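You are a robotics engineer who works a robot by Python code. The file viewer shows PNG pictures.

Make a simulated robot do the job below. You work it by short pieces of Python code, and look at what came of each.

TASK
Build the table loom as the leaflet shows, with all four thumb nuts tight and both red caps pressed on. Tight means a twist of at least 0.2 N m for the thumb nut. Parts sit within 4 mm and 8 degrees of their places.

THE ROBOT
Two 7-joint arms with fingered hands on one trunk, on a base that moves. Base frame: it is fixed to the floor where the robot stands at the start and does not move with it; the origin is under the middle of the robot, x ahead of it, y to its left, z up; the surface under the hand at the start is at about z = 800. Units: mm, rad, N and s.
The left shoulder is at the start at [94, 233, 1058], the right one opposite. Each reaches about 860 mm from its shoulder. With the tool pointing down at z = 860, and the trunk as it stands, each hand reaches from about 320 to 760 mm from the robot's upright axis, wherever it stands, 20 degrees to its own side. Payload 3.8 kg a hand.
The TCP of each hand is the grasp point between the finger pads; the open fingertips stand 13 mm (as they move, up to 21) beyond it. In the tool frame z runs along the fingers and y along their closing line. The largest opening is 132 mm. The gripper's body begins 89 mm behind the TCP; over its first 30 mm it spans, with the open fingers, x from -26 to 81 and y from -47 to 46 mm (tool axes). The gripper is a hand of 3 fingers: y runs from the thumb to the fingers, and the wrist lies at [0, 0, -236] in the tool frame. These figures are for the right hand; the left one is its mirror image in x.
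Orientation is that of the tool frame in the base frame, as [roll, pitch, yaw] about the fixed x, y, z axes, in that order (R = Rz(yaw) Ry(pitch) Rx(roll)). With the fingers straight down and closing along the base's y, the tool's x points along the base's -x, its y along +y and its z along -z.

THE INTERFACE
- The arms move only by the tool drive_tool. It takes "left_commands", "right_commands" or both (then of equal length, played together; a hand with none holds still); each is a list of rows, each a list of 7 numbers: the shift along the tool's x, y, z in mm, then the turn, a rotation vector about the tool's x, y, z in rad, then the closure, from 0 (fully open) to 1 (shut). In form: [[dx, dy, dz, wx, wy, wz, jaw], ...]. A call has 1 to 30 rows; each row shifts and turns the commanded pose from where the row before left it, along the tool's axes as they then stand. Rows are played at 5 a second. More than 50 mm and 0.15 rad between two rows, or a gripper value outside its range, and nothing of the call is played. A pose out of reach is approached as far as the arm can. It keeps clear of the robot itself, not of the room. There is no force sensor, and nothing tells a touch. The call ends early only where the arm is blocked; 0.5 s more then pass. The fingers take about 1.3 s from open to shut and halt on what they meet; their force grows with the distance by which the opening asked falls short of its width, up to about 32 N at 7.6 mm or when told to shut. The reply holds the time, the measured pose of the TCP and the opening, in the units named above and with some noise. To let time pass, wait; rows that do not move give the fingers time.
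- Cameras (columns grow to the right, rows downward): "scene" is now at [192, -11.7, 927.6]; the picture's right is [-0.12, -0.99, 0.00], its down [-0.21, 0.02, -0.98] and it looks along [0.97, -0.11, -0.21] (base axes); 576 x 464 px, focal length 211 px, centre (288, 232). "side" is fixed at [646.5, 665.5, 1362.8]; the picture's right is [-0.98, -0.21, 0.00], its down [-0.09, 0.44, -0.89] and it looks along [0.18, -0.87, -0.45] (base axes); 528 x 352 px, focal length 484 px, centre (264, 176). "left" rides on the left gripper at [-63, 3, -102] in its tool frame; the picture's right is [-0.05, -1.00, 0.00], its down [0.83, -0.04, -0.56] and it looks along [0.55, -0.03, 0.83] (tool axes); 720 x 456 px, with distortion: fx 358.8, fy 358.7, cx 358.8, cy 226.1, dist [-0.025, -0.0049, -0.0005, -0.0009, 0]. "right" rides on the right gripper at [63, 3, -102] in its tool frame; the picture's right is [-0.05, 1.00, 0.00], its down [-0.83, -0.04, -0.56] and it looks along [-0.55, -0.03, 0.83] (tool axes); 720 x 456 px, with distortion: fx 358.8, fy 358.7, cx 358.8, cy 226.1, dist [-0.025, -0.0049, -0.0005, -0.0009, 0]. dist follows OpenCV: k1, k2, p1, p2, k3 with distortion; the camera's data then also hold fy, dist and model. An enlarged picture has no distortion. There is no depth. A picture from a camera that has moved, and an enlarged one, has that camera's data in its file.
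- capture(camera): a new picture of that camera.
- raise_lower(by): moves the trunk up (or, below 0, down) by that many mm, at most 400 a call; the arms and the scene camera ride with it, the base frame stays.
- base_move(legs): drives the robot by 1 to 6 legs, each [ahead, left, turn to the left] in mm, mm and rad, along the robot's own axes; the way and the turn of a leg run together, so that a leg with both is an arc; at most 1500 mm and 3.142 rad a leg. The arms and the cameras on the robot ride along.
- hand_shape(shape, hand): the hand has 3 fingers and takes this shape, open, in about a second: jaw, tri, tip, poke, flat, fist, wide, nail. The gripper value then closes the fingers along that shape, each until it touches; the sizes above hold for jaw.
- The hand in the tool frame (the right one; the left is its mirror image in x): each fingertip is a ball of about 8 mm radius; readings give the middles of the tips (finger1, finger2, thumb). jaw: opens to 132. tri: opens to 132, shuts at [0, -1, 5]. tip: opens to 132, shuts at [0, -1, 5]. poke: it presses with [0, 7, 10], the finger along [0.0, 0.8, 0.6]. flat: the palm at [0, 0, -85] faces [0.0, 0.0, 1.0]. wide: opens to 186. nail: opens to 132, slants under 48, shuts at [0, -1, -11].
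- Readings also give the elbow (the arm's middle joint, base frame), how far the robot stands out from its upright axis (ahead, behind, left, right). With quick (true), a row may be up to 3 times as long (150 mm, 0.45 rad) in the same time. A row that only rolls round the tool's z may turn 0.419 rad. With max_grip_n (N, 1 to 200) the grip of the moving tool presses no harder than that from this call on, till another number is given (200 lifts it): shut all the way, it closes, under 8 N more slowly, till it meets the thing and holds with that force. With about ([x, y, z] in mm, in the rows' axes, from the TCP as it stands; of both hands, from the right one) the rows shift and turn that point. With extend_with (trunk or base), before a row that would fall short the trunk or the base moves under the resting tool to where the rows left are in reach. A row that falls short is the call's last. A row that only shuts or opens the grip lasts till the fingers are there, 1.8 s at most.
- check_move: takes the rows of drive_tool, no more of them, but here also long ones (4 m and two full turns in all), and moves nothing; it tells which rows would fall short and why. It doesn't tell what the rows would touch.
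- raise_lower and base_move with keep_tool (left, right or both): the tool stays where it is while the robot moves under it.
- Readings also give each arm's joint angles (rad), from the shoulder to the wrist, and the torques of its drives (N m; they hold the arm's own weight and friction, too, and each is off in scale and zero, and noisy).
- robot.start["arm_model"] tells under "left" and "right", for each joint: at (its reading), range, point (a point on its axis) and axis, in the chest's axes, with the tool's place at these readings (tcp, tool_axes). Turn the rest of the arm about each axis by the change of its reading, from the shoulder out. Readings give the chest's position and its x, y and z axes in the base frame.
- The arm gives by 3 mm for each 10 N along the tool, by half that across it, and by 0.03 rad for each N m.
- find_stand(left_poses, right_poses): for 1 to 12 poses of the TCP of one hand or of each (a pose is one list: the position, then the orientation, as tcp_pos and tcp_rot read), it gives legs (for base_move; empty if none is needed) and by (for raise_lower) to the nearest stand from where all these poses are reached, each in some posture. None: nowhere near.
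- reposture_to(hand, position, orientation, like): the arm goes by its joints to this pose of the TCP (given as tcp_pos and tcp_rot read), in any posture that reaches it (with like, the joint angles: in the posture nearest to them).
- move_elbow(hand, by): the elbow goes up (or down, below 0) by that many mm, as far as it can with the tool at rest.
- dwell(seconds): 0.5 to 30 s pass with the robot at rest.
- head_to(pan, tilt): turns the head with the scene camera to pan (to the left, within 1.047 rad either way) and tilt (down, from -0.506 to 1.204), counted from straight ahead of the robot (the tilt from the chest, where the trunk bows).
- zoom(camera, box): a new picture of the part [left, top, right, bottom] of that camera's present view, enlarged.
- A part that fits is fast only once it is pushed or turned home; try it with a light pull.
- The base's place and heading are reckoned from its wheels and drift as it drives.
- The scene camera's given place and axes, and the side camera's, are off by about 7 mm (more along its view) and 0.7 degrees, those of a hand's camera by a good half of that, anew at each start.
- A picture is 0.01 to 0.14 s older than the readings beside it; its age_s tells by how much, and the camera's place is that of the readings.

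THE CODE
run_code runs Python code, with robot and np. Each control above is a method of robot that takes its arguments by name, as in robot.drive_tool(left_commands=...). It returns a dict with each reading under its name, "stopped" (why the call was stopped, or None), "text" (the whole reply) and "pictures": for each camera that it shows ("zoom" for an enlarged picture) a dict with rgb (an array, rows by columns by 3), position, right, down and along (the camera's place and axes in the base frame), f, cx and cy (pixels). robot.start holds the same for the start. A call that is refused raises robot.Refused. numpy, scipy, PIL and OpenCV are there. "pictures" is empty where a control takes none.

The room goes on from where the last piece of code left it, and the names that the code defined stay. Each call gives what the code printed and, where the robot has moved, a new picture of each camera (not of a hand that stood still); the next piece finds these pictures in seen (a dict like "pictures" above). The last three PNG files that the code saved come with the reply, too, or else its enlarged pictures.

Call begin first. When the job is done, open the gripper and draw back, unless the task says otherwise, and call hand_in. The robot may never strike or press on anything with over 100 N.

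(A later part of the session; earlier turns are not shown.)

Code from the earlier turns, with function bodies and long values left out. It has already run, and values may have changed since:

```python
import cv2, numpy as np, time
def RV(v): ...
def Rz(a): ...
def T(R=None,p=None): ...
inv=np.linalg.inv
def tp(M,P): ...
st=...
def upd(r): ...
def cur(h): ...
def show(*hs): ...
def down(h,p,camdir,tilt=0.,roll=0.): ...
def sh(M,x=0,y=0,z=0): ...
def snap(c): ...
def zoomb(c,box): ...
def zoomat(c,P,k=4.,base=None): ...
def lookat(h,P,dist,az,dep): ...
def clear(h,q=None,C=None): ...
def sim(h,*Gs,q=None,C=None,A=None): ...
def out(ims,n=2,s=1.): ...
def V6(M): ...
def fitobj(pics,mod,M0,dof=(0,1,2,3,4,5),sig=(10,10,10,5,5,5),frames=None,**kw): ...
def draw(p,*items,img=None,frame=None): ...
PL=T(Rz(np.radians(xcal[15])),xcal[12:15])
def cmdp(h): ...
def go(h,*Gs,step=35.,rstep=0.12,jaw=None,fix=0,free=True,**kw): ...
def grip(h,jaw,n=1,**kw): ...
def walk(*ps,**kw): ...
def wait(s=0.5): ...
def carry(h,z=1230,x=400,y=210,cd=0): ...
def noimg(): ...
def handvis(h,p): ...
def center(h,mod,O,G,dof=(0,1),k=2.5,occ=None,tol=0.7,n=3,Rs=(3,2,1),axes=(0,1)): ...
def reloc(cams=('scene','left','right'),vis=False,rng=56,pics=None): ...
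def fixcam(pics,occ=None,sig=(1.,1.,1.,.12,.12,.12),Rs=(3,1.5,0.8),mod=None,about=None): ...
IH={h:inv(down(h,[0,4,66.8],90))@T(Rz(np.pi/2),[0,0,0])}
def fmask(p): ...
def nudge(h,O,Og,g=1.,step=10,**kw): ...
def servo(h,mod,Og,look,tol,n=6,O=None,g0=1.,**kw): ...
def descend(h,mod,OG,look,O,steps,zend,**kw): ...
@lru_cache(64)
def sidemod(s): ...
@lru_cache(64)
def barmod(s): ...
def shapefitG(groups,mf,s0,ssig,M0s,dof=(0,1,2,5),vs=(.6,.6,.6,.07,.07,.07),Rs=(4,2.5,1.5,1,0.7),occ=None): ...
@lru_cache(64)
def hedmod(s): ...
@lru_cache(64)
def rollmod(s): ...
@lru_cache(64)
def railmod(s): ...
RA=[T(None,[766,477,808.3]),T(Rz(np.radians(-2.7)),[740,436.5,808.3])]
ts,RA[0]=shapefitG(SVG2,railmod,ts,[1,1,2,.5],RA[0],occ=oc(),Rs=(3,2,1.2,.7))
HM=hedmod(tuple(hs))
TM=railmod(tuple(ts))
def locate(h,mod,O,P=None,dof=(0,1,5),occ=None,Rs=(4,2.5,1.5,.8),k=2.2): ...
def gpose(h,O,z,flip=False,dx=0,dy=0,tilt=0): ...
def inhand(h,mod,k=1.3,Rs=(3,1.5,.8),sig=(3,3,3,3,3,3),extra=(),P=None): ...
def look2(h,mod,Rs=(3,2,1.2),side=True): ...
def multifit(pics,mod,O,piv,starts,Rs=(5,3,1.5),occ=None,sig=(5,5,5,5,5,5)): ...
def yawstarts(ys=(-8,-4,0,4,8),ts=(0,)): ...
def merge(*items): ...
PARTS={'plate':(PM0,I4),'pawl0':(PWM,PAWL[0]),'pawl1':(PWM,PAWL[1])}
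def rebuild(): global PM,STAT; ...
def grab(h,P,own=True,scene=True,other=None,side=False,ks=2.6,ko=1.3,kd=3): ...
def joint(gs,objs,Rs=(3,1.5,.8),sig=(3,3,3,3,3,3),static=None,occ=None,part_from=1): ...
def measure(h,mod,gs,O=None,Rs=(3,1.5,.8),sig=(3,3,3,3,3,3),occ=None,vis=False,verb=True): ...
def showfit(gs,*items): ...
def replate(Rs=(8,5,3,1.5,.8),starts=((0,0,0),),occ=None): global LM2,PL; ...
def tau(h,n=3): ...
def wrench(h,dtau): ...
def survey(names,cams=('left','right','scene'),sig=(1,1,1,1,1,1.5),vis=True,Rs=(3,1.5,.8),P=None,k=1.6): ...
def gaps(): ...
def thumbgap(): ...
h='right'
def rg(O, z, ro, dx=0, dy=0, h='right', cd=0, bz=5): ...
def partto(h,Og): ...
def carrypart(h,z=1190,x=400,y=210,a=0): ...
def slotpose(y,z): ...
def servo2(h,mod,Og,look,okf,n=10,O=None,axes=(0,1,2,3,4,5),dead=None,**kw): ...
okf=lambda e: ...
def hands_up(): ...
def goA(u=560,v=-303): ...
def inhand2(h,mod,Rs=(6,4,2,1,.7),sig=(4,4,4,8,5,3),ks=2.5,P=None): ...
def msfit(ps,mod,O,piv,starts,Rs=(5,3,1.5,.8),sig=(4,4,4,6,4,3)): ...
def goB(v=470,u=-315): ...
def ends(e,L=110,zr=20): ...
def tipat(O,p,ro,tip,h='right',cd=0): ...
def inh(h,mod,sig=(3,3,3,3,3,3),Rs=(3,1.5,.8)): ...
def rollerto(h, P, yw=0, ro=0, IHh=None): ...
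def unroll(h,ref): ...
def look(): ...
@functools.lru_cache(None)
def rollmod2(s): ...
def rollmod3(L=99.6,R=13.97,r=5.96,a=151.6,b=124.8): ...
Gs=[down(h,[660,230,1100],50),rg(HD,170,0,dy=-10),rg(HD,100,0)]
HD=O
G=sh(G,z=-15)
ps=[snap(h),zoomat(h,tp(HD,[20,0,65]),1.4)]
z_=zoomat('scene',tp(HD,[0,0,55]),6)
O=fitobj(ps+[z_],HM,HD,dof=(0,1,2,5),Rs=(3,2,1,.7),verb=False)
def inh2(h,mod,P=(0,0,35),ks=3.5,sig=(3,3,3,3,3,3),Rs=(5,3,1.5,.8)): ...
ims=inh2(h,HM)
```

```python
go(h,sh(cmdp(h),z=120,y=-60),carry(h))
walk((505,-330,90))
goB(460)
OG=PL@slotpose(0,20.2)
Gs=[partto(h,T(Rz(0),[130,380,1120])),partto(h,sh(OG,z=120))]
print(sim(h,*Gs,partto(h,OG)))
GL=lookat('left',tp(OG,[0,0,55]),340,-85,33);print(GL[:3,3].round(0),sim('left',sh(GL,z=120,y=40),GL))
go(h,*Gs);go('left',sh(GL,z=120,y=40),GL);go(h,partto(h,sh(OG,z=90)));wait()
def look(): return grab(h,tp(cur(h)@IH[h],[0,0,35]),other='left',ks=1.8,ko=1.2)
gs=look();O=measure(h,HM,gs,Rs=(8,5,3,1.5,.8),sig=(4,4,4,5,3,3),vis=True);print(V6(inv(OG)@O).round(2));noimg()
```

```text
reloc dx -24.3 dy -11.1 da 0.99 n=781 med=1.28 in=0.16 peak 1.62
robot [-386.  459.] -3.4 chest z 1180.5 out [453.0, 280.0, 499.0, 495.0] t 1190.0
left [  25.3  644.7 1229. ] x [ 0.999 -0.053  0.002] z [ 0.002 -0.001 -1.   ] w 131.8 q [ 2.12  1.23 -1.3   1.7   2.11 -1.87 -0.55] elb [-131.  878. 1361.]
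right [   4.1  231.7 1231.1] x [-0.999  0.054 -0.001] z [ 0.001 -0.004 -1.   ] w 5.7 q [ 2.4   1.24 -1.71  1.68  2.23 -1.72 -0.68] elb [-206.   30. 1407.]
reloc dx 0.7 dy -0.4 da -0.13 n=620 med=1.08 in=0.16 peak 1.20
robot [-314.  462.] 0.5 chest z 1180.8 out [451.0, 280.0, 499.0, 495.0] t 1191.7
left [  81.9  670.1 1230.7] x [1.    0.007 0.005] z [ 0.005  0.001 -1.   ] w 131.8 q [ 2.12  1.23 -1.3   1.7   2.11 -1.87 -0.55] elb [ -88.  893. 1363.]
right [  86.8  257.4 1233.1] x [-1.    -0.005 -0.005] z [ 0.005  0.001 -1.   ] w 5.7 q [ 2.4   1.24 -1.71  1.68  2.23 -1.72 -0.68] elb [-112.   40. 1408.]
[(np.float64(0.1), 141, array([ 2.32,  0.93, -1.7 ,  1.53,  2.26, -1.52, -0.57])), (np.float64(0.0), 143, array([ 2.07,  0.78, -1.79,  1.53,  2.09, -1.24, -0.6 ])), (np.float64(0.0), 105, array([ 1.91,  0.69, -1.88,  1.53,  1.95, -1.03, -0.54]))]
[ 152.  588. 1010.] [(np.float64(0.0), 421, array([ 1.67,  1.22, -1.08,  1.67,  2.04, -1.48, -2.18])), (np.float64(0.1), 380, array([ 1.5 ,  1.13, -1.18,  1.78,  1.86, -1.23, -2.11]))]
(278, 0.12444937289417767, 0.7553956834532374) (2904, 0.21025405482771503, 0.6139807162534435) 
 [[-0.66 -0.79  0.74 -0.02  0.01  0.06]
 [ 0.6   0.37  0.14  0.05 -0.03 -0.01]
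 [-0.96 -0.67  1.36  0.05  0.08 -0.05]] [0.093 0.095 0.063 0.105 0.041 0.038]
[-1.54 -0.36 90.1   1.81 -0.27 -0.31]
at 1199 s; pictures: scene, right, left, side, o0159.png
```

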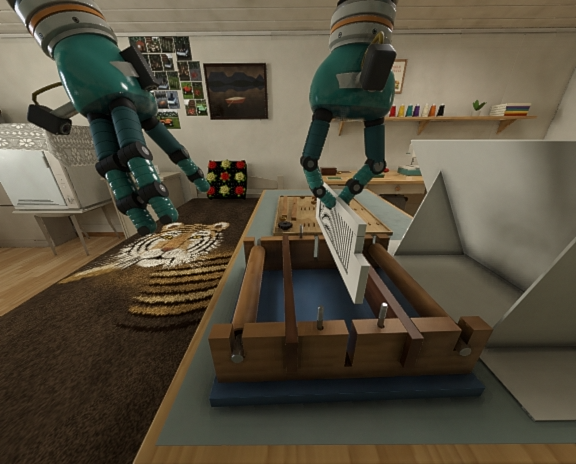

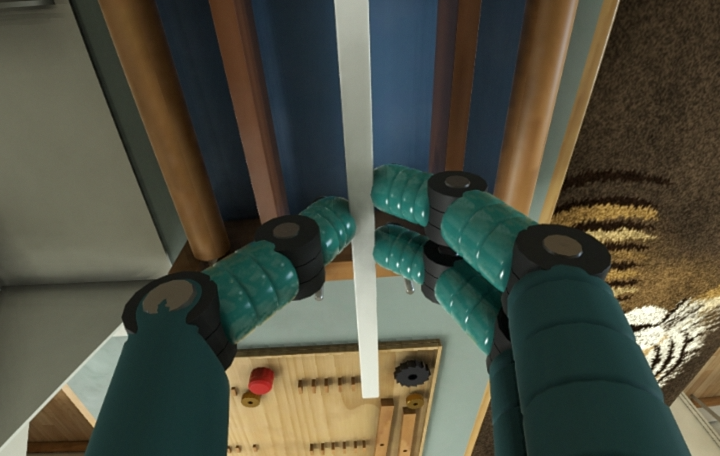

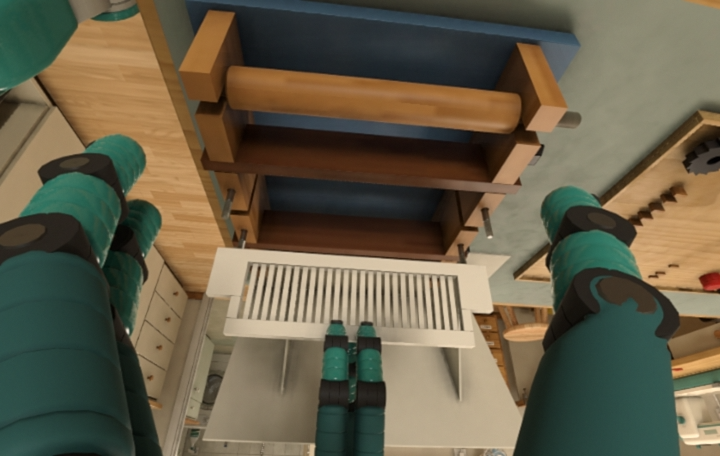

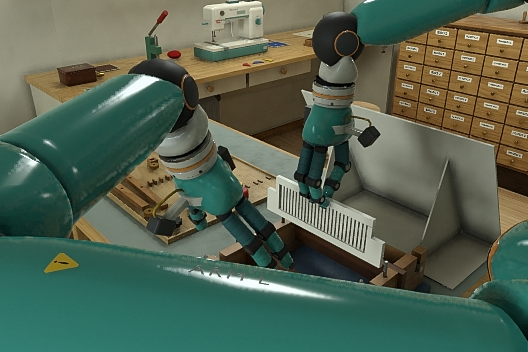

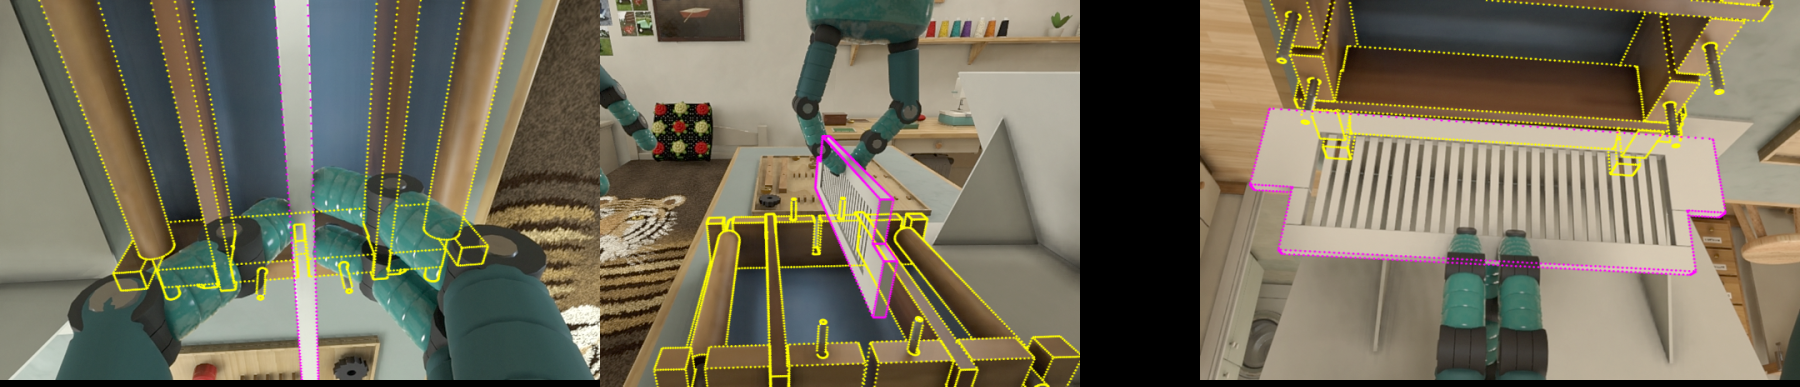

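```python
nudge(h,O,sh(OG,z=54))
okr=lambda e:abs(e[1])+abs(e[5])*2<.5 and abs(e[0])<.9 and abs(e[3])<.6 and abs(e[4])<.5
O,ok=servo2(h,HM,sh(OG,z=52.5),look,okr,dead=[.5,.1,1.2,.4,.3,.12],n=12)
if ok:
    IH0=IH[h].copy();O=descend(h,HM,OG,look,O,[3.5,3,4,6,8,8,8,6,4,3],0.3)
noimg()
```

```text
e [-3.11  1.66  0.01  0.43 -0.13  0.07] in=0.76
  e [-0.58  0.32 -0.59 -0.04 -0.11  0.08] in=0.75
  e [-0.52  0.27 48.47 -0.04 -0.07  0.08] slip [ 0.2 -0.1 -0.1 -0.   0.1 -0. ] in=0.76
  e [-1.36  0.84 45.68 -0.77 -0.12  0.04] slip [ 0.1 -0.8  0.1 -0.7  0.  -0. ] in=0.80
  e [-1.16  0.59 41.62 -1.39 -0.11 -0.  ] slip [ 0.2 -1.6  0.  -1.3  0.1 -0.1] in=0.84
  e [-1.03  0.46 35.8  -1.11 -0.13  0.07] slip [ 0.1 -1.2  0.  -1.  -0.  -0. ] in=0.80
  e [-0.88  0.18 27.46 -1.27 -0.08  0.04] slip [ 0.1 -1.4  0.  -1.2  0.1 -0.1] in=0.90
  e [-0.86 -0.02 19.39 -1.27 -0.18  0.04] slip [ 0.3 -1.4  0.1 -1.1 -0.  -0.1] in=0.87
  e [ 0.98 -0.09 12.16 -1.07 -0.4   0.03] slip [ 0.7 -1.6  0.1 -0.9 -0.2 -0.1] in=0.86
  e [ 1.46 -0.17  5.11 -1.08 -1.92  0.01] slip [ 2.3 -1.6  0.2 -0.9 -1.7 -0.1] in=0.86
  e [-0.85 -0.26  1.77 -1.14 -0.29 -0.03] slip [ 0.5 -1.7  0.  -0.9 -0.1 -0.1] in=0.92
  e [-1.71 -0.21  1.16 -1.08  0.   -0.01] slip [ 0.1 -1.6  0.2 -0.9  0.2 -0.1] in=0.88
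at 1214 s; pictures: scene, right, side
```

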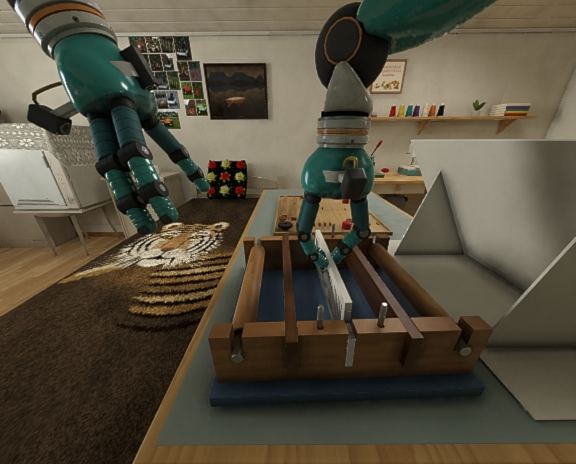

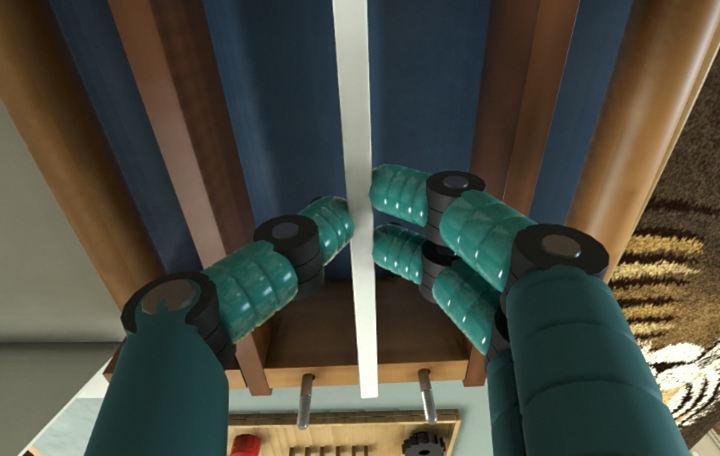

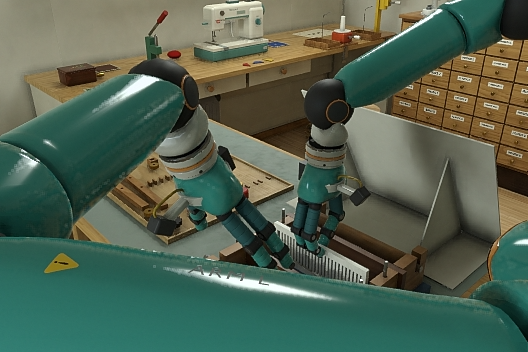

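```python
go(h,sh(cmdp(h),z=2,x=1.7,y=-1.1),free=False,step=2);wait();O=measure(h,HM,look(),verb=False);print(V6(inv(OG)@O).round(2))
O,ok=servo2(h,HM,sh(OG,z=2),look,lambda e:abs(e[0])<.6,axes=(0,),n=4,O=O)
O=descend(h,HM,OG,look,O,[2,2],-1.5)
grip(h,0.87);grip(h,0.8)
go(h,sh(cmdp(h),z=50),free=False,step=12);wait()
gs=grab(h,tp(OG,[0,0,35]),other='left',ks=1.8,ko=1.2)
O=joint(gs,[(HM,OG)])[0];print(V6(inv(OG)@O).round(2),st.q,st.qs);showfit(gs,(HM,O))
out([zoomat('scene',tp(OG,[-118,0,15]),6).rgb],1)
noimg()
```

```text
[-0.15 -0.18  2.01 -0.1   0.4   0.04]
  e [-0.15 -0.18  0.01 -0.1   0.4   0.04] in=0.91
  e [ 0.41 -0.21  1.09 -0.16 -0.03  0.03] slip [ 0.  -0.4  0.2 -0.   0.1 -0. ] in=0.88
  e [ 0.41 -0.25  1.09  0.12 -0.02  0.04] slip [ 0.  -0.1  0.5  0.2  0.1 -0.1] in=0.90
  stalled
[ 0.37 -0.22  1.01  0.26  0.    0.01] (191, 0.09998006638302542, 0.900523560209424) (3511, 0.20179652732232586, 0.6197664483053261)
at 1220 s; pictures: scene, right, side, o0162.png, o0163.png
```

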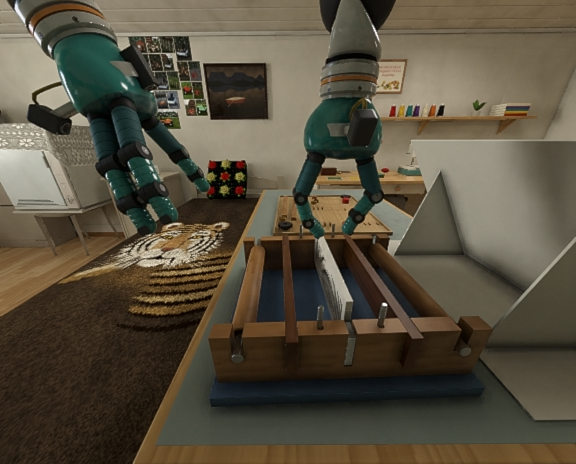

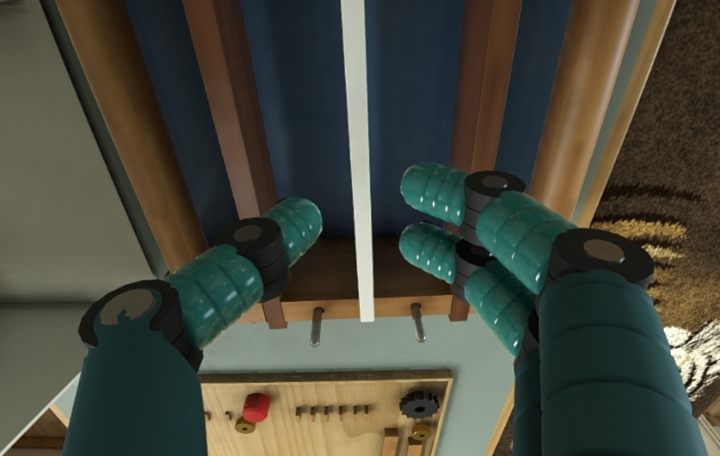

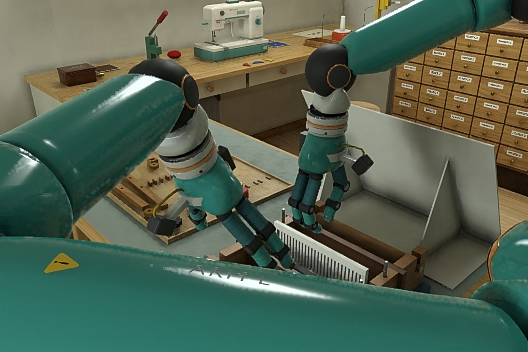

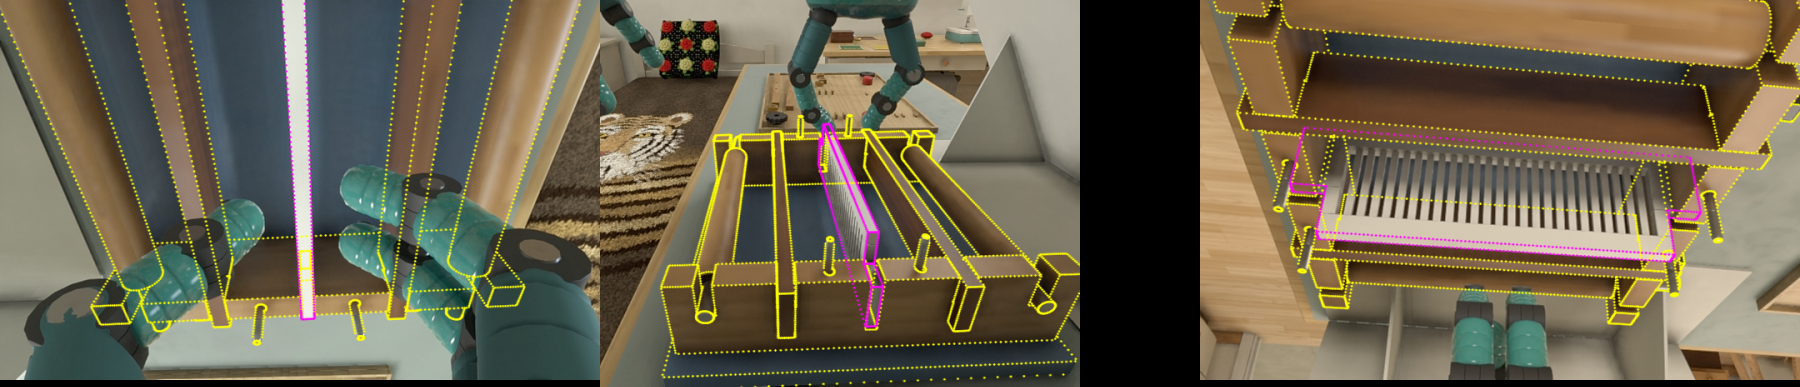

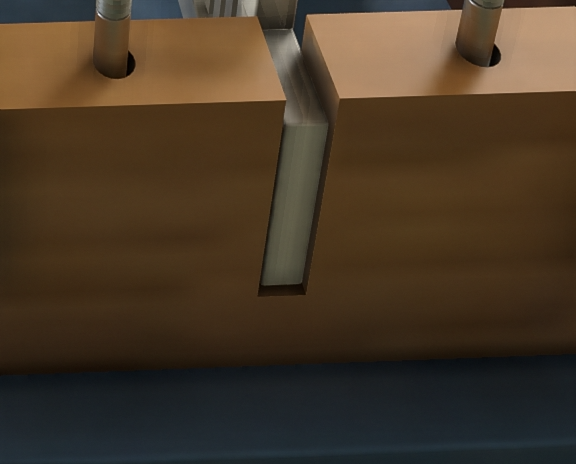

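```python
PARTS['reed']=(HM,inv(PL)@O);rebuild()
go(h,sh(cmdp(h),z=100))
goA(610,-330)
walk((610,-305,130));reloc(rng=16);show()
print(ts,RA[1].round(1),TM.boxes,TM.circs)
Gs=[down(h,[690,250,1100],50),rg(RA[1],140,0,dx=-32,dy=-10),rg(RA[1],55,0,dx=-32)]
print(sim(h,*Gs,rg(RA[1],9,0,dx=-32)),clear('left'));noimg()
```

```text
reloc dx 13.9 dy -18.2 da -1.35 n=609 med=0.87 in=0.24 peak 1.90
robot [ 606. -410.] 91.4 chest z 1179.0 out [449.0, 280.0, 503.0, 499.0] t 1251.8
left [ 387.3  -13.2 1228.7] x [-0.023  1.     0.003] z [-0.001  0.003 -1.   ] w 131.8 q [ 2.13  1.25 -1.31  1.7   2.12 -1.87 -0.56] elb [ 169. -187. 1363.]
right [ 807.2   -4.8 1227.7] x [ 0.023 -1.    -0.006] z [-0.001  0.006 -1.   ] w 27.6 q [ 2.42  1.26 -1.72  1.71  2.23 -1.7  -0.67] elb [1026. -197. 1406.]
reloc dx 0.8 dy 0.9 da 0.05 n=536 med=0.80 in=0.25 peak 1.34
robot [ 611. -325.] 89.3 chest z 1180.0 out [448.0, 280.0, 503.0, 499.0] t 1253.5
left [ 401.    72.6 1229.3] x [0.006 1.    0.005] z [ 0.001  0.005 -1.   ] w 131.8 q [ 2.13  1.25 -1.31  1.7   2.12 -1.87 -0.56] elb [ 179.  -97. 1362.]
right [ 821.    68.7 1227.7] x [-0.006 -1.    -0.008] z [-0.001  0.008 -1.   ] w 27.6 q [ 2.42  1.26 -1.72  1.71  2.23 -1.7  -0.67] elb [1034. -133. 1404.]
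reloc dx 0.0 dy 3.4 da -0.68 n=257 med=1.04 in=0.24 peak 1.26
robot [ 611. -307.] 131.8 chest z 1179.2 out [451.0, 280.0, 504.0, 498.0] t 1255.7
left [ 185.9 -151.1 1228.5] x [-0.67   0.742  0.003] z [-0.002  0.003 -1.   ] w 131.8 q [ 2.13  1.25 -1.31  1.7   2.12 -1.87 -0.56] elb [ 139. -428. 1363.]
right [ 497.6  128.8 1227.2] x [ 0.672 -0.741 -0.003] z [-0.002  0.003 -1.   ] w 27.6 q [ 2.42  1.26 -1.72  1.7   2.24 -1.71 -0.67] elb [ 792.  122. 1405.]
[144.666   9.024  11.873   3.44 ] [[  1.    0.1   0.  741.5]
 [ -0.1   1.    0.  435.9]
 [  0.    0.    1.  808.9]
 [  0.    0.    0.    1. ]] [(array([-144.666,   -9.024,    0.   ]), array([144.666,   9.024,  11.873]))] [(array([-32.   ,   0.   ,  11.873]), array([0., 0., 1.]), np.float64(3.4404900888266816), 14), (array([32.   ,  0.   , 11.873]), array([0., 0., 1.]), np.float64(3.4404900888266816), 14)]
[(np.float64(0.0), 105, array([ 2.35,  1.82, -2.03,  1.89,  1.93, -1.61,  0.3 ])), (np.float64(0.0), 195, array([ 1.85,  1.41, -2.19,  1.1 ,  2.19, -1.2 ,  0.61])), (np.float64(0.0), 288, array([ 1.63,  1.3 , -2.16,  0.97,  2.28, -1.06,  0.53])), (np.float64(0.0), 277, array([ 1.51,  1.23, -2.14,  0.9 ,  2.33, -0.99,  0.5 ]))] 306.7955930673563
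at 1256 s; pictures: scene, right, left, side
```

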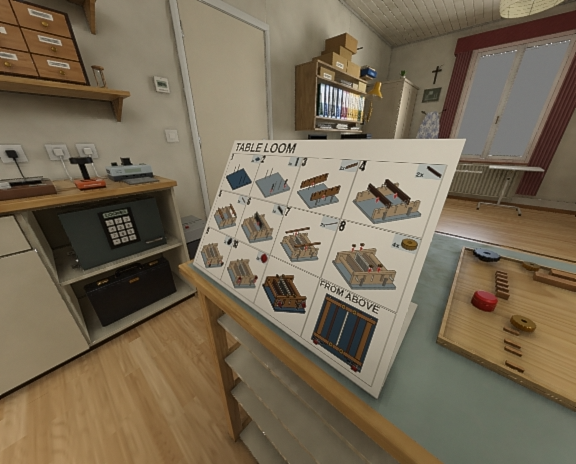

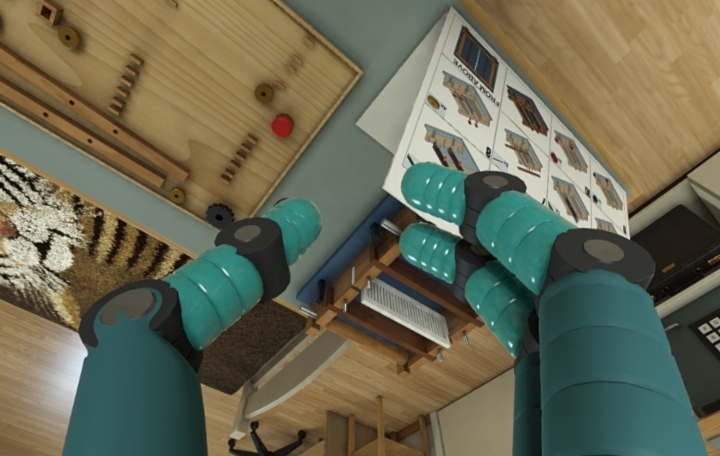

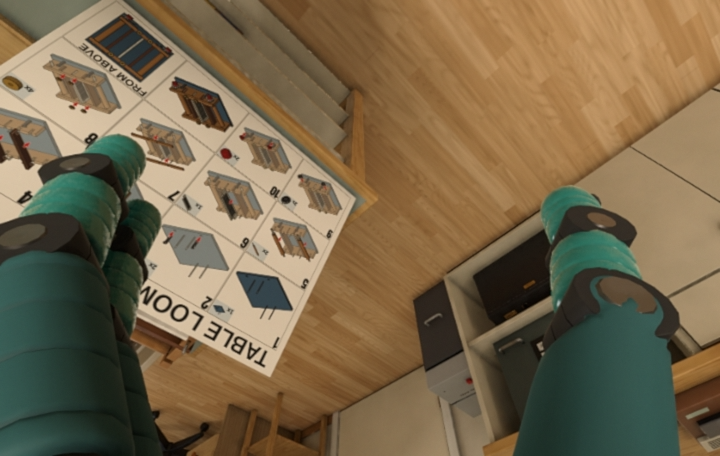

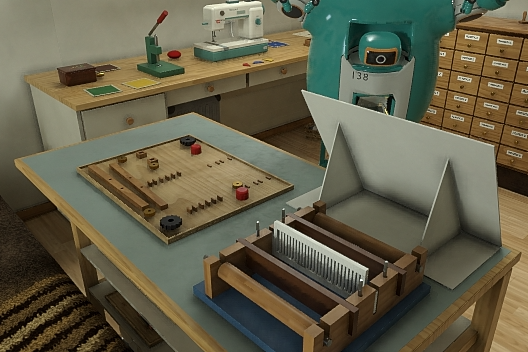

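```python
r=upd(robot.head_to(pan=-0.8,tilt=0.4))
go(h,down(h,[640,220,1200],90),*Gs,jaw=0.79);wait()
oc=[(TM,RA[0])]
O,ps=locate(h,TM,RA[1],P=tp(RA[1],[0,0,12]),k=1.4,Rs=(7,5,3,1.5,.8),occ=oc)
z_=zoomat('scene',tp(O,[0,0,10]),3)
O1=fitobj(ps,TM,O@inv(RA[1])@RA[0],dof=(0,1,5),Rs=(5,3,1.5,.8),occ=[(TM,O)],verb=False);print(V6(inv(O)@O1).round(2),st.q)
out([draw(ps[0],(TM,O),(TM,O1)),draw(z_,(TM,O),(TM,O1))],2);noimg()
```

```text
locate [-1.27  0.54  0.    0.    0.    0.23] n=158 med=0.03 in=1.00
[24.01 41.39 -0.    0.    0.    2.68] (144, 0.07048824719672797, 0.8958333333333334)
at 1263 s; pictures: scene, right, side, o0166.png
```

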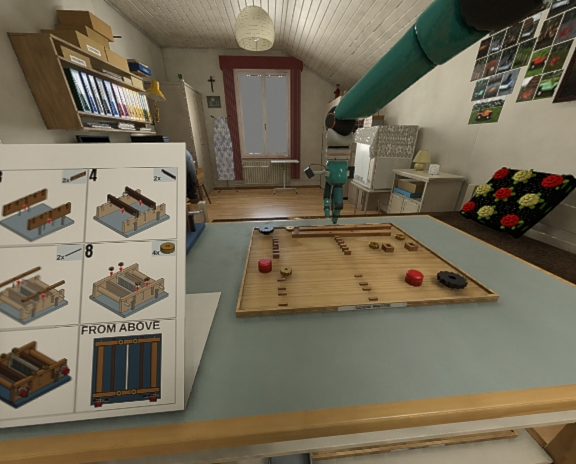

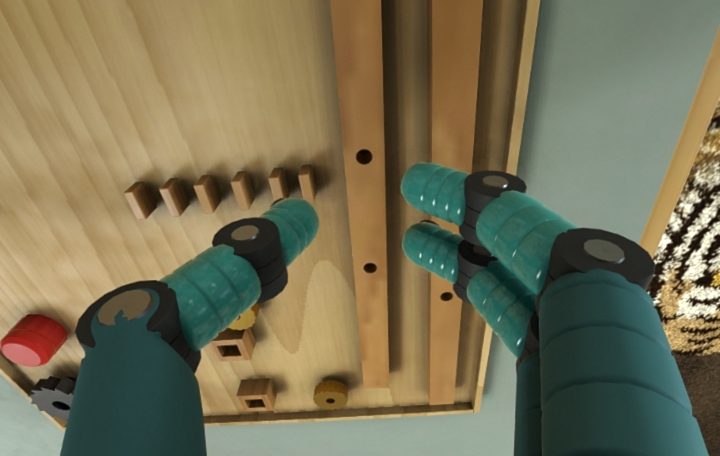

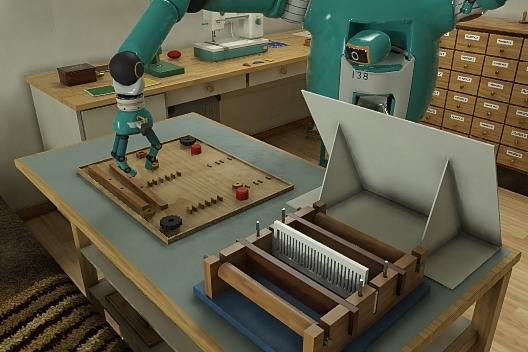

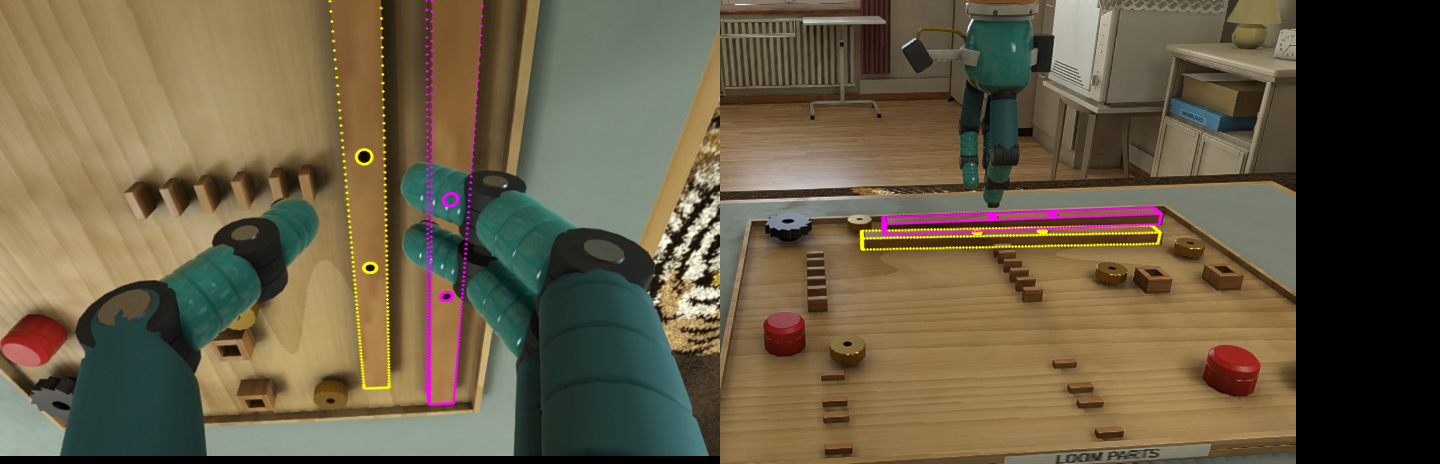

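```python
RA[1]=O;RA[0]=O1
p0=ps[0];z1=zoomb(h,[250,140,400,235])
for uv in ((300,167),(311,165),(314,188),(303,190)):
    print([tp(inv(O),p0.onz(uv,zz_)).round(1) for zz_ in (818,824)])
out([z1.rgb],1);noimg()
```

```text
Traceback (most recent call last):
  File "code141", line 4, in <module>
    print([tp(inv(O),p0.onz(uv,zz_)).round(1) for zz_ in (818,824)])
                     ~~~~~~^^^^^^^^
TypeError: Pic.onz() missing 1 required positional argument: 'z'
at 1263 s; pictures: 2946_zoom.png
```

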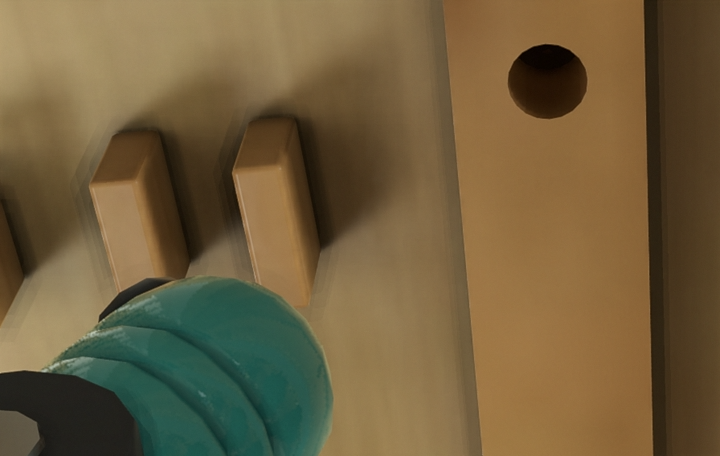

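```python
for uv,zz_ in (((297,118),808.5),((320,245),808.5),((250,119),808.5),((278,168),817),((232,173),817),((310,305),817)):
    print(tp(inv(O),z1.onz(uv[0],uv[1],zz_)).round(1))
```

```text
[-24.4 -25.7  -0.4]
[ -9.9 -25.1  -0.4]
[-24.6 -30.4  -0.4]
[-23.  -26.8   8.1]
[-22.7 -31.3   8.1]
[ -7.5 -25.6   8.1]
at 1263 s; pictures: none, as the robot has not moved
```

```python
grip(h,0.82);wait();print(st.r['right_fingertips']);oc=[(TM,RA[0])]
G=rg(RA[1],32,0,dx=-38);go(h,G)
im=center(h,TM,RA[1],G,dof=(0,1,5),k=1.4,tol=0.6,axes=(0,1),Rs=(3,1.5,.7),occ=oc)
go(h,sh(cmdp(h),z=-10),free=False,step=6);G=sh(G,z=-10)
im=center(h,TM,RA[1],G,dof=(0,1,2,5),k=1.3,tol=0.5,axes=(1,),Rs=(3,1.5,.7),occ=oc)
t0=tau(h)
go(h,sh(cmdp(h),z=-10),free=False,step=5);wait()
def tipsrel(h,mod,O,P,dof=(0,1,2,3,4,5),occ=None,k=1.3,Rs=(3,1.5,.7)):
    ps=[snap(h),zoomat(h,P,k)];M=fitobj(ps,mod,O,dof=dof,Rs=Rs,occ=occ,verb=False)
    tt=tp(inv(M)@handvis(h,ps[0]),np.array(st.r[h+'_fingertips']));print('tips',tt.round(1).tolist(),'n=%d med=%.2f in=%.2f'%st.q);return M,tt,ps
O,tt,ps=tipsrel(h,TM,RA[1],tp(RA[1],[-10,0,12]),dof=(0,1,2,5),occ=oc);print(np.round(wrench(h,tau(h)-t0),1))
out([draw(ps[1],(TM,O)),zoomat('scene',tp(O,[-38,0,12]),6).rgb,zoomat('side',tp(O,[-38,0,12]),6).rgb],3);noimg()
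```

```text
[[11.3, 19.9, 4.8], [-11.5, 20.3, 5.6], [0.1, -21.4, 3.9]]
  off [ 0.15 -0.51 -1.25] n=66 med=0.13 in=0.83
  off [-0.85 -0.04  1.53] n=68 med=0.02 in=1.00
tips [[-48.9, 19.9, 13.3], [-26.1, 20.2, 12.5], [-37.9, -21.4, 14.3]] n=154 med=0.02 in=0.99
[-0.6  0.2  0.1 -0.  -0.1 -0. ]
at 1271 s; pictures: scene, right, side, o0168.png
```

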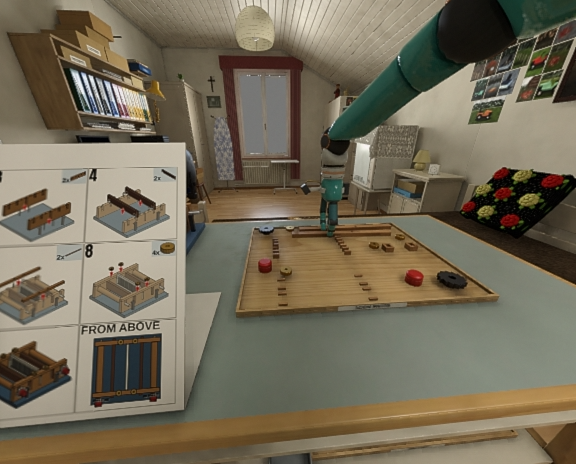

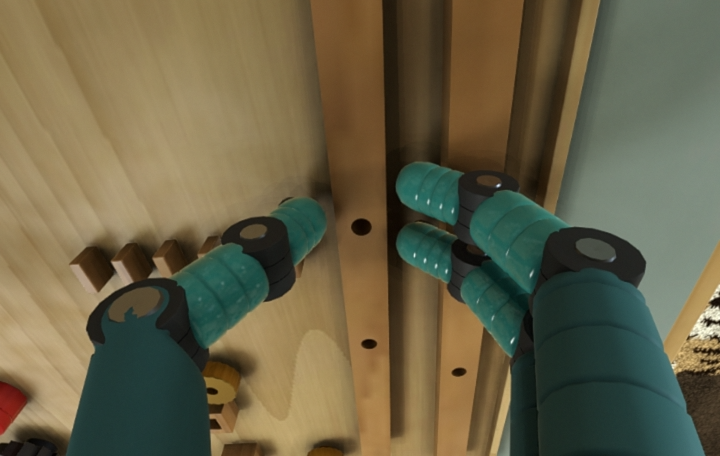

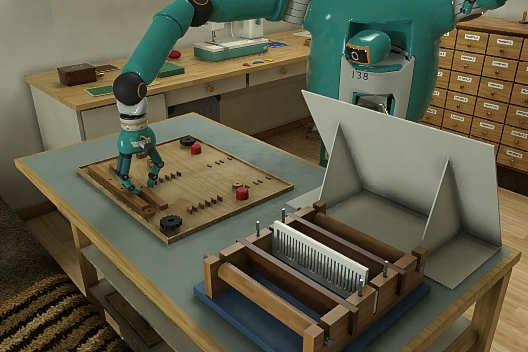

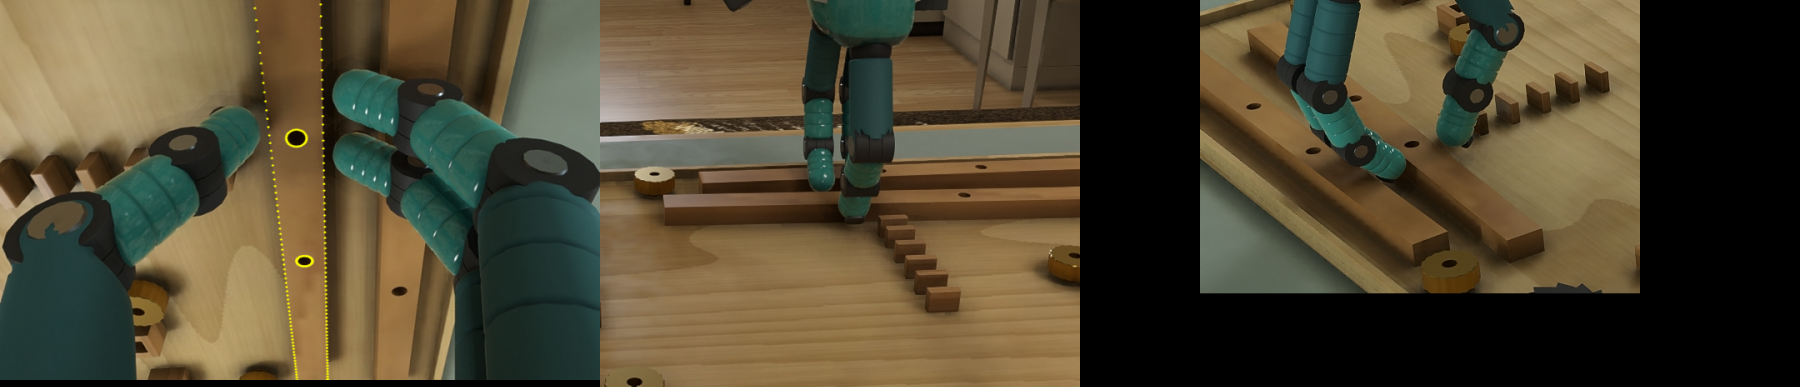

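```python
def rotabout(G,axis,deg,P):
    R=RV(np.array(axis,float)*np.radians(deg));return T(R,P-R@P)@G
c=cmdp(h);go(h,sh(rotabout(c,[1,0,0],-2,tp(c,[0,0,5])),z=-3.5,y=-0.5),free=False,step=3);wait()
for i in range(3):
    w_=wrench(h,tau(h)-t0);O,tt,ps=tipsrel(h,TM,RA[1],tp(RA[1],[-10,0,12]),dof=(0,1,2,5),occ=oc);print(np.round(w_,1))
    if w_[2]>2 or tt[:,2].mean()<8.8: break
    go(h,sh(cmdp(h),z=-1.2),free=False);wait()
grip(h,1.0,max_grip_n=12);wait();IH[h]=inv(cur(h))@O;print(st.r['right_gripper_width'])
a=inh(h,TM)
go(h,sh(cmdp(h),z=14),free=False,step=4);wait();b=inh(h,TM)
print(tp(inv(IH[h]),np.array(st.r['right_fingertips'])).round(1),V6(inv(RA[1])@cur(h)@IH[h]).round(1))
out([a,b,zoomat('scene',tp(O,[-38,0,25]),6).rgb],3);noimg()
```

```text
tips [[-50.1, 18.6, 9.6], [-26.5, 19.2, 8.5], [-38.4, -22.4, 11.7]] n=151 med=0.03 in=0.99
[-0.4 -1.   0.7  0.2 -0.1 -0. ]
tips [[-49.3, 19.3, 8.0], [-26.4, 19.1, 7.5], [-38.3, -22.5, 10.6]] n=151 med=0.03 in=1.00
[-0.5 -1.   0.5  0.2 -0.1  0. ]
14.5
in hand [-37.94   1.19  13.03] [-1.     0.003  0.004] w 14.5 n=95 med=0.03 in=0.99
in hand [-37.66   1.09  13.96] [-1.    -0.     0.028] w 14.5 n=98 med=0.04 in=0.98
[[-49.6  15.1   6.7]
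 [-26.   14.2   7. ]
 [-38.2 -16.3   9.7]] [-1.  -0.5 14.4  1.8  1.6 -0.5]
at 1278 s; pictures: scene, right, side, o0170.png
```

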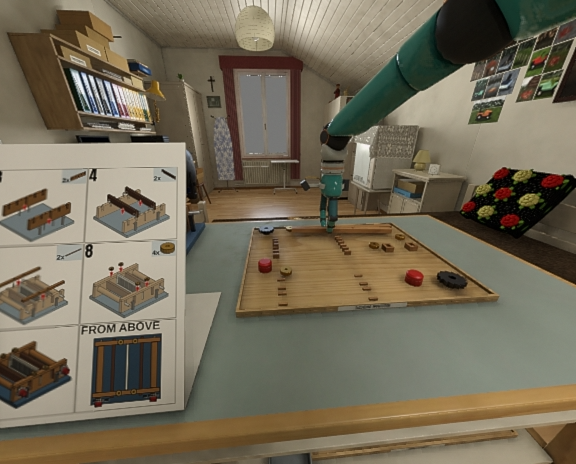

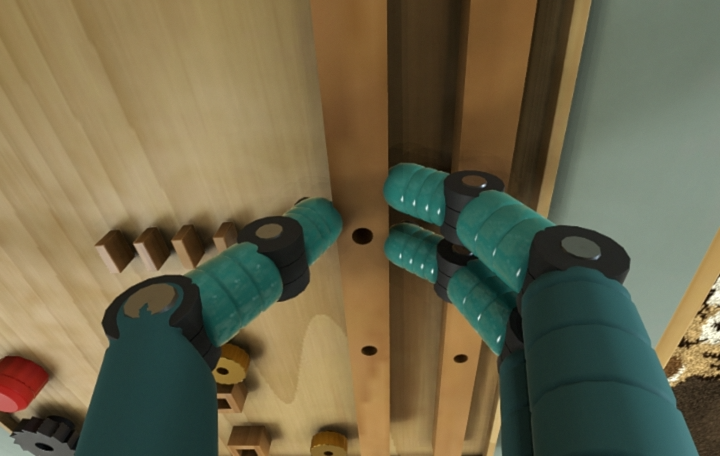

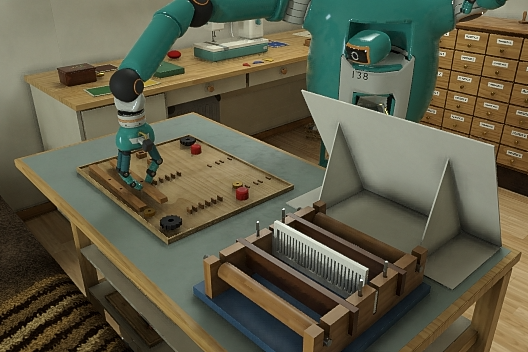

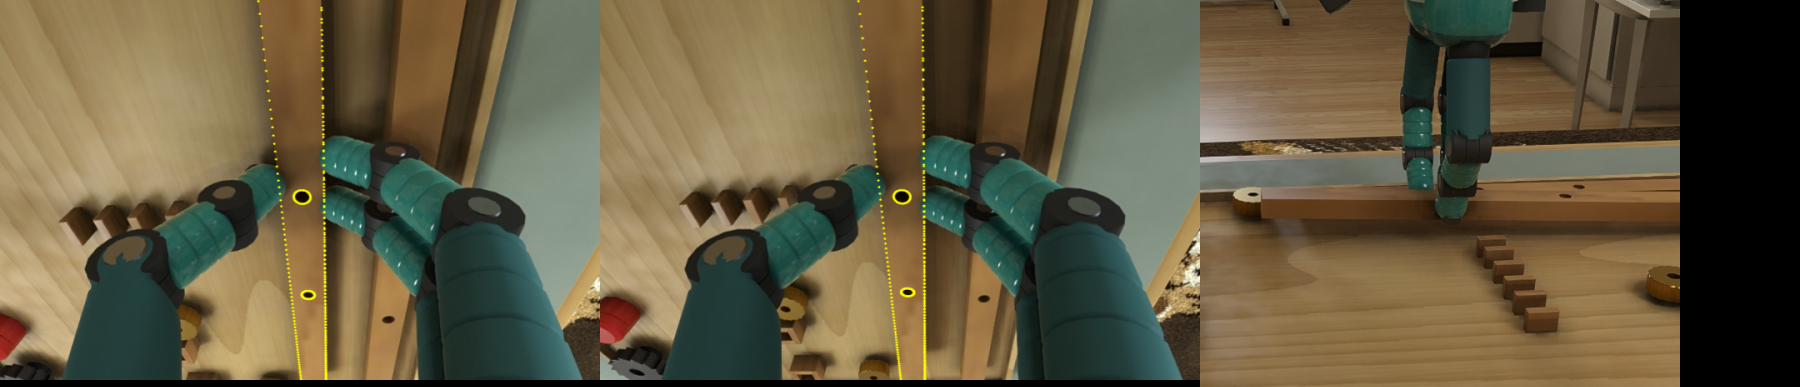

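```python
Ia=IH[h].copy()
for i in range(2):
    upd(robot.dwell(seconds=6));b=inh(h,TM);print(V6(inv(Ia)@IH[h]).round(2))
print(tp(inv(IH[h]),np.array(st.r['right_fingertips'])).round(1));noimg()
```

```text
in hand [-37.62   1.09  13.91] [-1.    -0.     0.028] w 14.5 n=97 med=0.04 in=0.99
[-0.04  0.    0.04  0.02  0.01  0.  ]
in hand [-37.7    0.77  13.51] [-1.    -0.006  0.02 ] w 14.6 n=96 med=0.03 in=0.98
[ 0.03 -0.29  0.47  0.13 -0.48 -0.28]
[[-49.6  15.1   6.6]
 [-26.   14.4   6.8]
 [-38.1 -16.2   9.6]]
at 1290 s; pictures: scene, side
```

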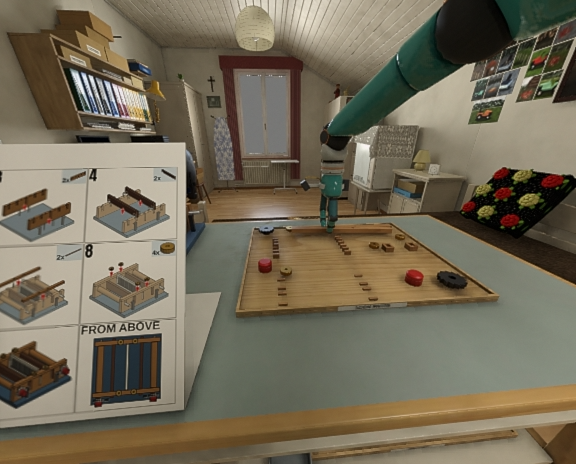

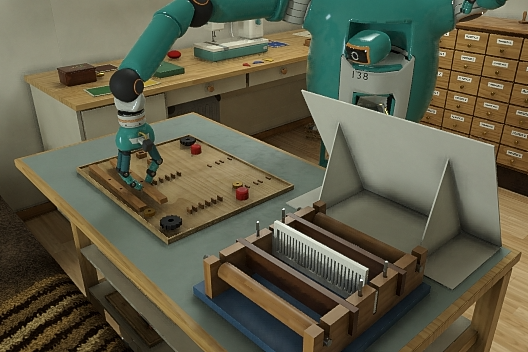

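```python
go(h,sh(cmdp(h),z=40),step=10);go(h,down(h,[700,300,1100],30),down(h,[640,220,1220],90),carry(h))
r=upd(robot.head_to(pan=0,tilt=0.4))
walk((610,-340,90))
goB(440)
a=inh(h,TM)
OG=PL@T(Rz(np.pi/2),[110,0,70.2])
Gs=[partto(h,T(Rz(np.radians(45)),[170,380,1150])),partto(h,sh(OG,z=110))]
print(sim(h,*Gs,partto(h,OG)))
for az,dep,d in ((-30,35,300),(-45,35,300),(-20,40,280)):
    GL=lookat('left',tp(OG,[0,0,15]),d,az,dep);print(GL[:3,3].round(0),sim('left',sh(GL,z=120,y=40),GL))
noimg()
```

```text
reloc dx -22.5 dy -19.8 da 0.96 n=738 med=1.56 in=0.12 peak 1.53
robot [-407.  457.] -1.9 chest z 1178.8 out [453.0, 280.0, 504.0, 497.0] t 1323.1
left [  -1.4  656.8 1229.2] x [ 1.    -0.025  0.002] z [ 0.002  0.001 -1.   ] w 131.8 q [ 2.15  1.26 -1.33  1.7   2.13 -1.87 -0.57] elb [-168.  884. 1365.]
right [ -11.6  233.8 1231.3] x [-1.     0.031  0.003] z [-0.003 -0.008 -1.   ] w 14.9 q [ 2.42  1.25 -1.72  1.69  2.24 -1.73 -0.68] elb [-216.   31. 1408.]
reloc dx 0.9 dy 0.0 da 0.04 n=635 med=1.18 in=0.13 peak 1.20
robot [-316.  445.] -0.1 chest z 1179.3 out [452.0, 280.0, 504.0, 497.0] t 1324.8
left [  83.2  654.5 1229.9] x [1.    0.002 0.004] z [ 0.004 -0.001 -1.   ] w 131.8 q [ 2.15  1.26 -1.33  1.7   2.13 -1.87 -0.57] elb [ -89.  876. 1362.]
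right [  84.7  229.2 1231.2] x [-1.     0.004 -0.   ] z [-0.    -0.008 -1.   ] w 14.9 q [ 2.42  1.25 -1.72  1.69  2.24 -1.73 -0.68] elb [-116.   17. 1405.]
in hand [-38.34   0.51  14.55] [-0.999 -0.006  0.039] w 14.9 n=100 med=0.06 in=0.96
[(np.float64(0.0), 119, array([ 2.25,  0.91, -1.61,  1.57,  2.09, -1.55, -1.29])), (np.float64(0.1), 94, array([ 1.88,  0.57, -1.59,  0.93,  1.9 , -1.42, -2.46])), (np.float64(0.0), 58, array([ 1.73,  0.51, -1.64,  0.93,  1.83, -1.25, -2.44]))]
[ 153.  475. 1004.] [(np.float64(0.1), 277, array([ 1.96,  1.05, -1.32,  1.9 ,  1.71, -1.34, -0.78])), (np.float64(0.1), 237, array([ 1.81,  0.89, -1.46,  1.95,  1.44, -1.18, -0.59]))]
[ 175.  507. 1004.] [(np.float64(0.0), 315, array([ 1.86,  1.12, -1.26,  1.81,  1.79, -1.33, -1.23])), (np.float64(0.1), 277, array([ 1.71,  0.99, -1.39,  1.88,  1.55, -1.13, -1.07]))]
[ 166.  443. 1004.] [(np.float64(0.0), 242, array([ 2.02,  0.88, -1.37,  1.72,  1.75, -1.43, -0.63])), (np.float64(0.1), 197, array([ 1.88,  0.73, -1.49,  1.75,  1.54, -1.26, -0.47]))]
at 1325 s; pictures: scene, right, left, side, o0173.png
```

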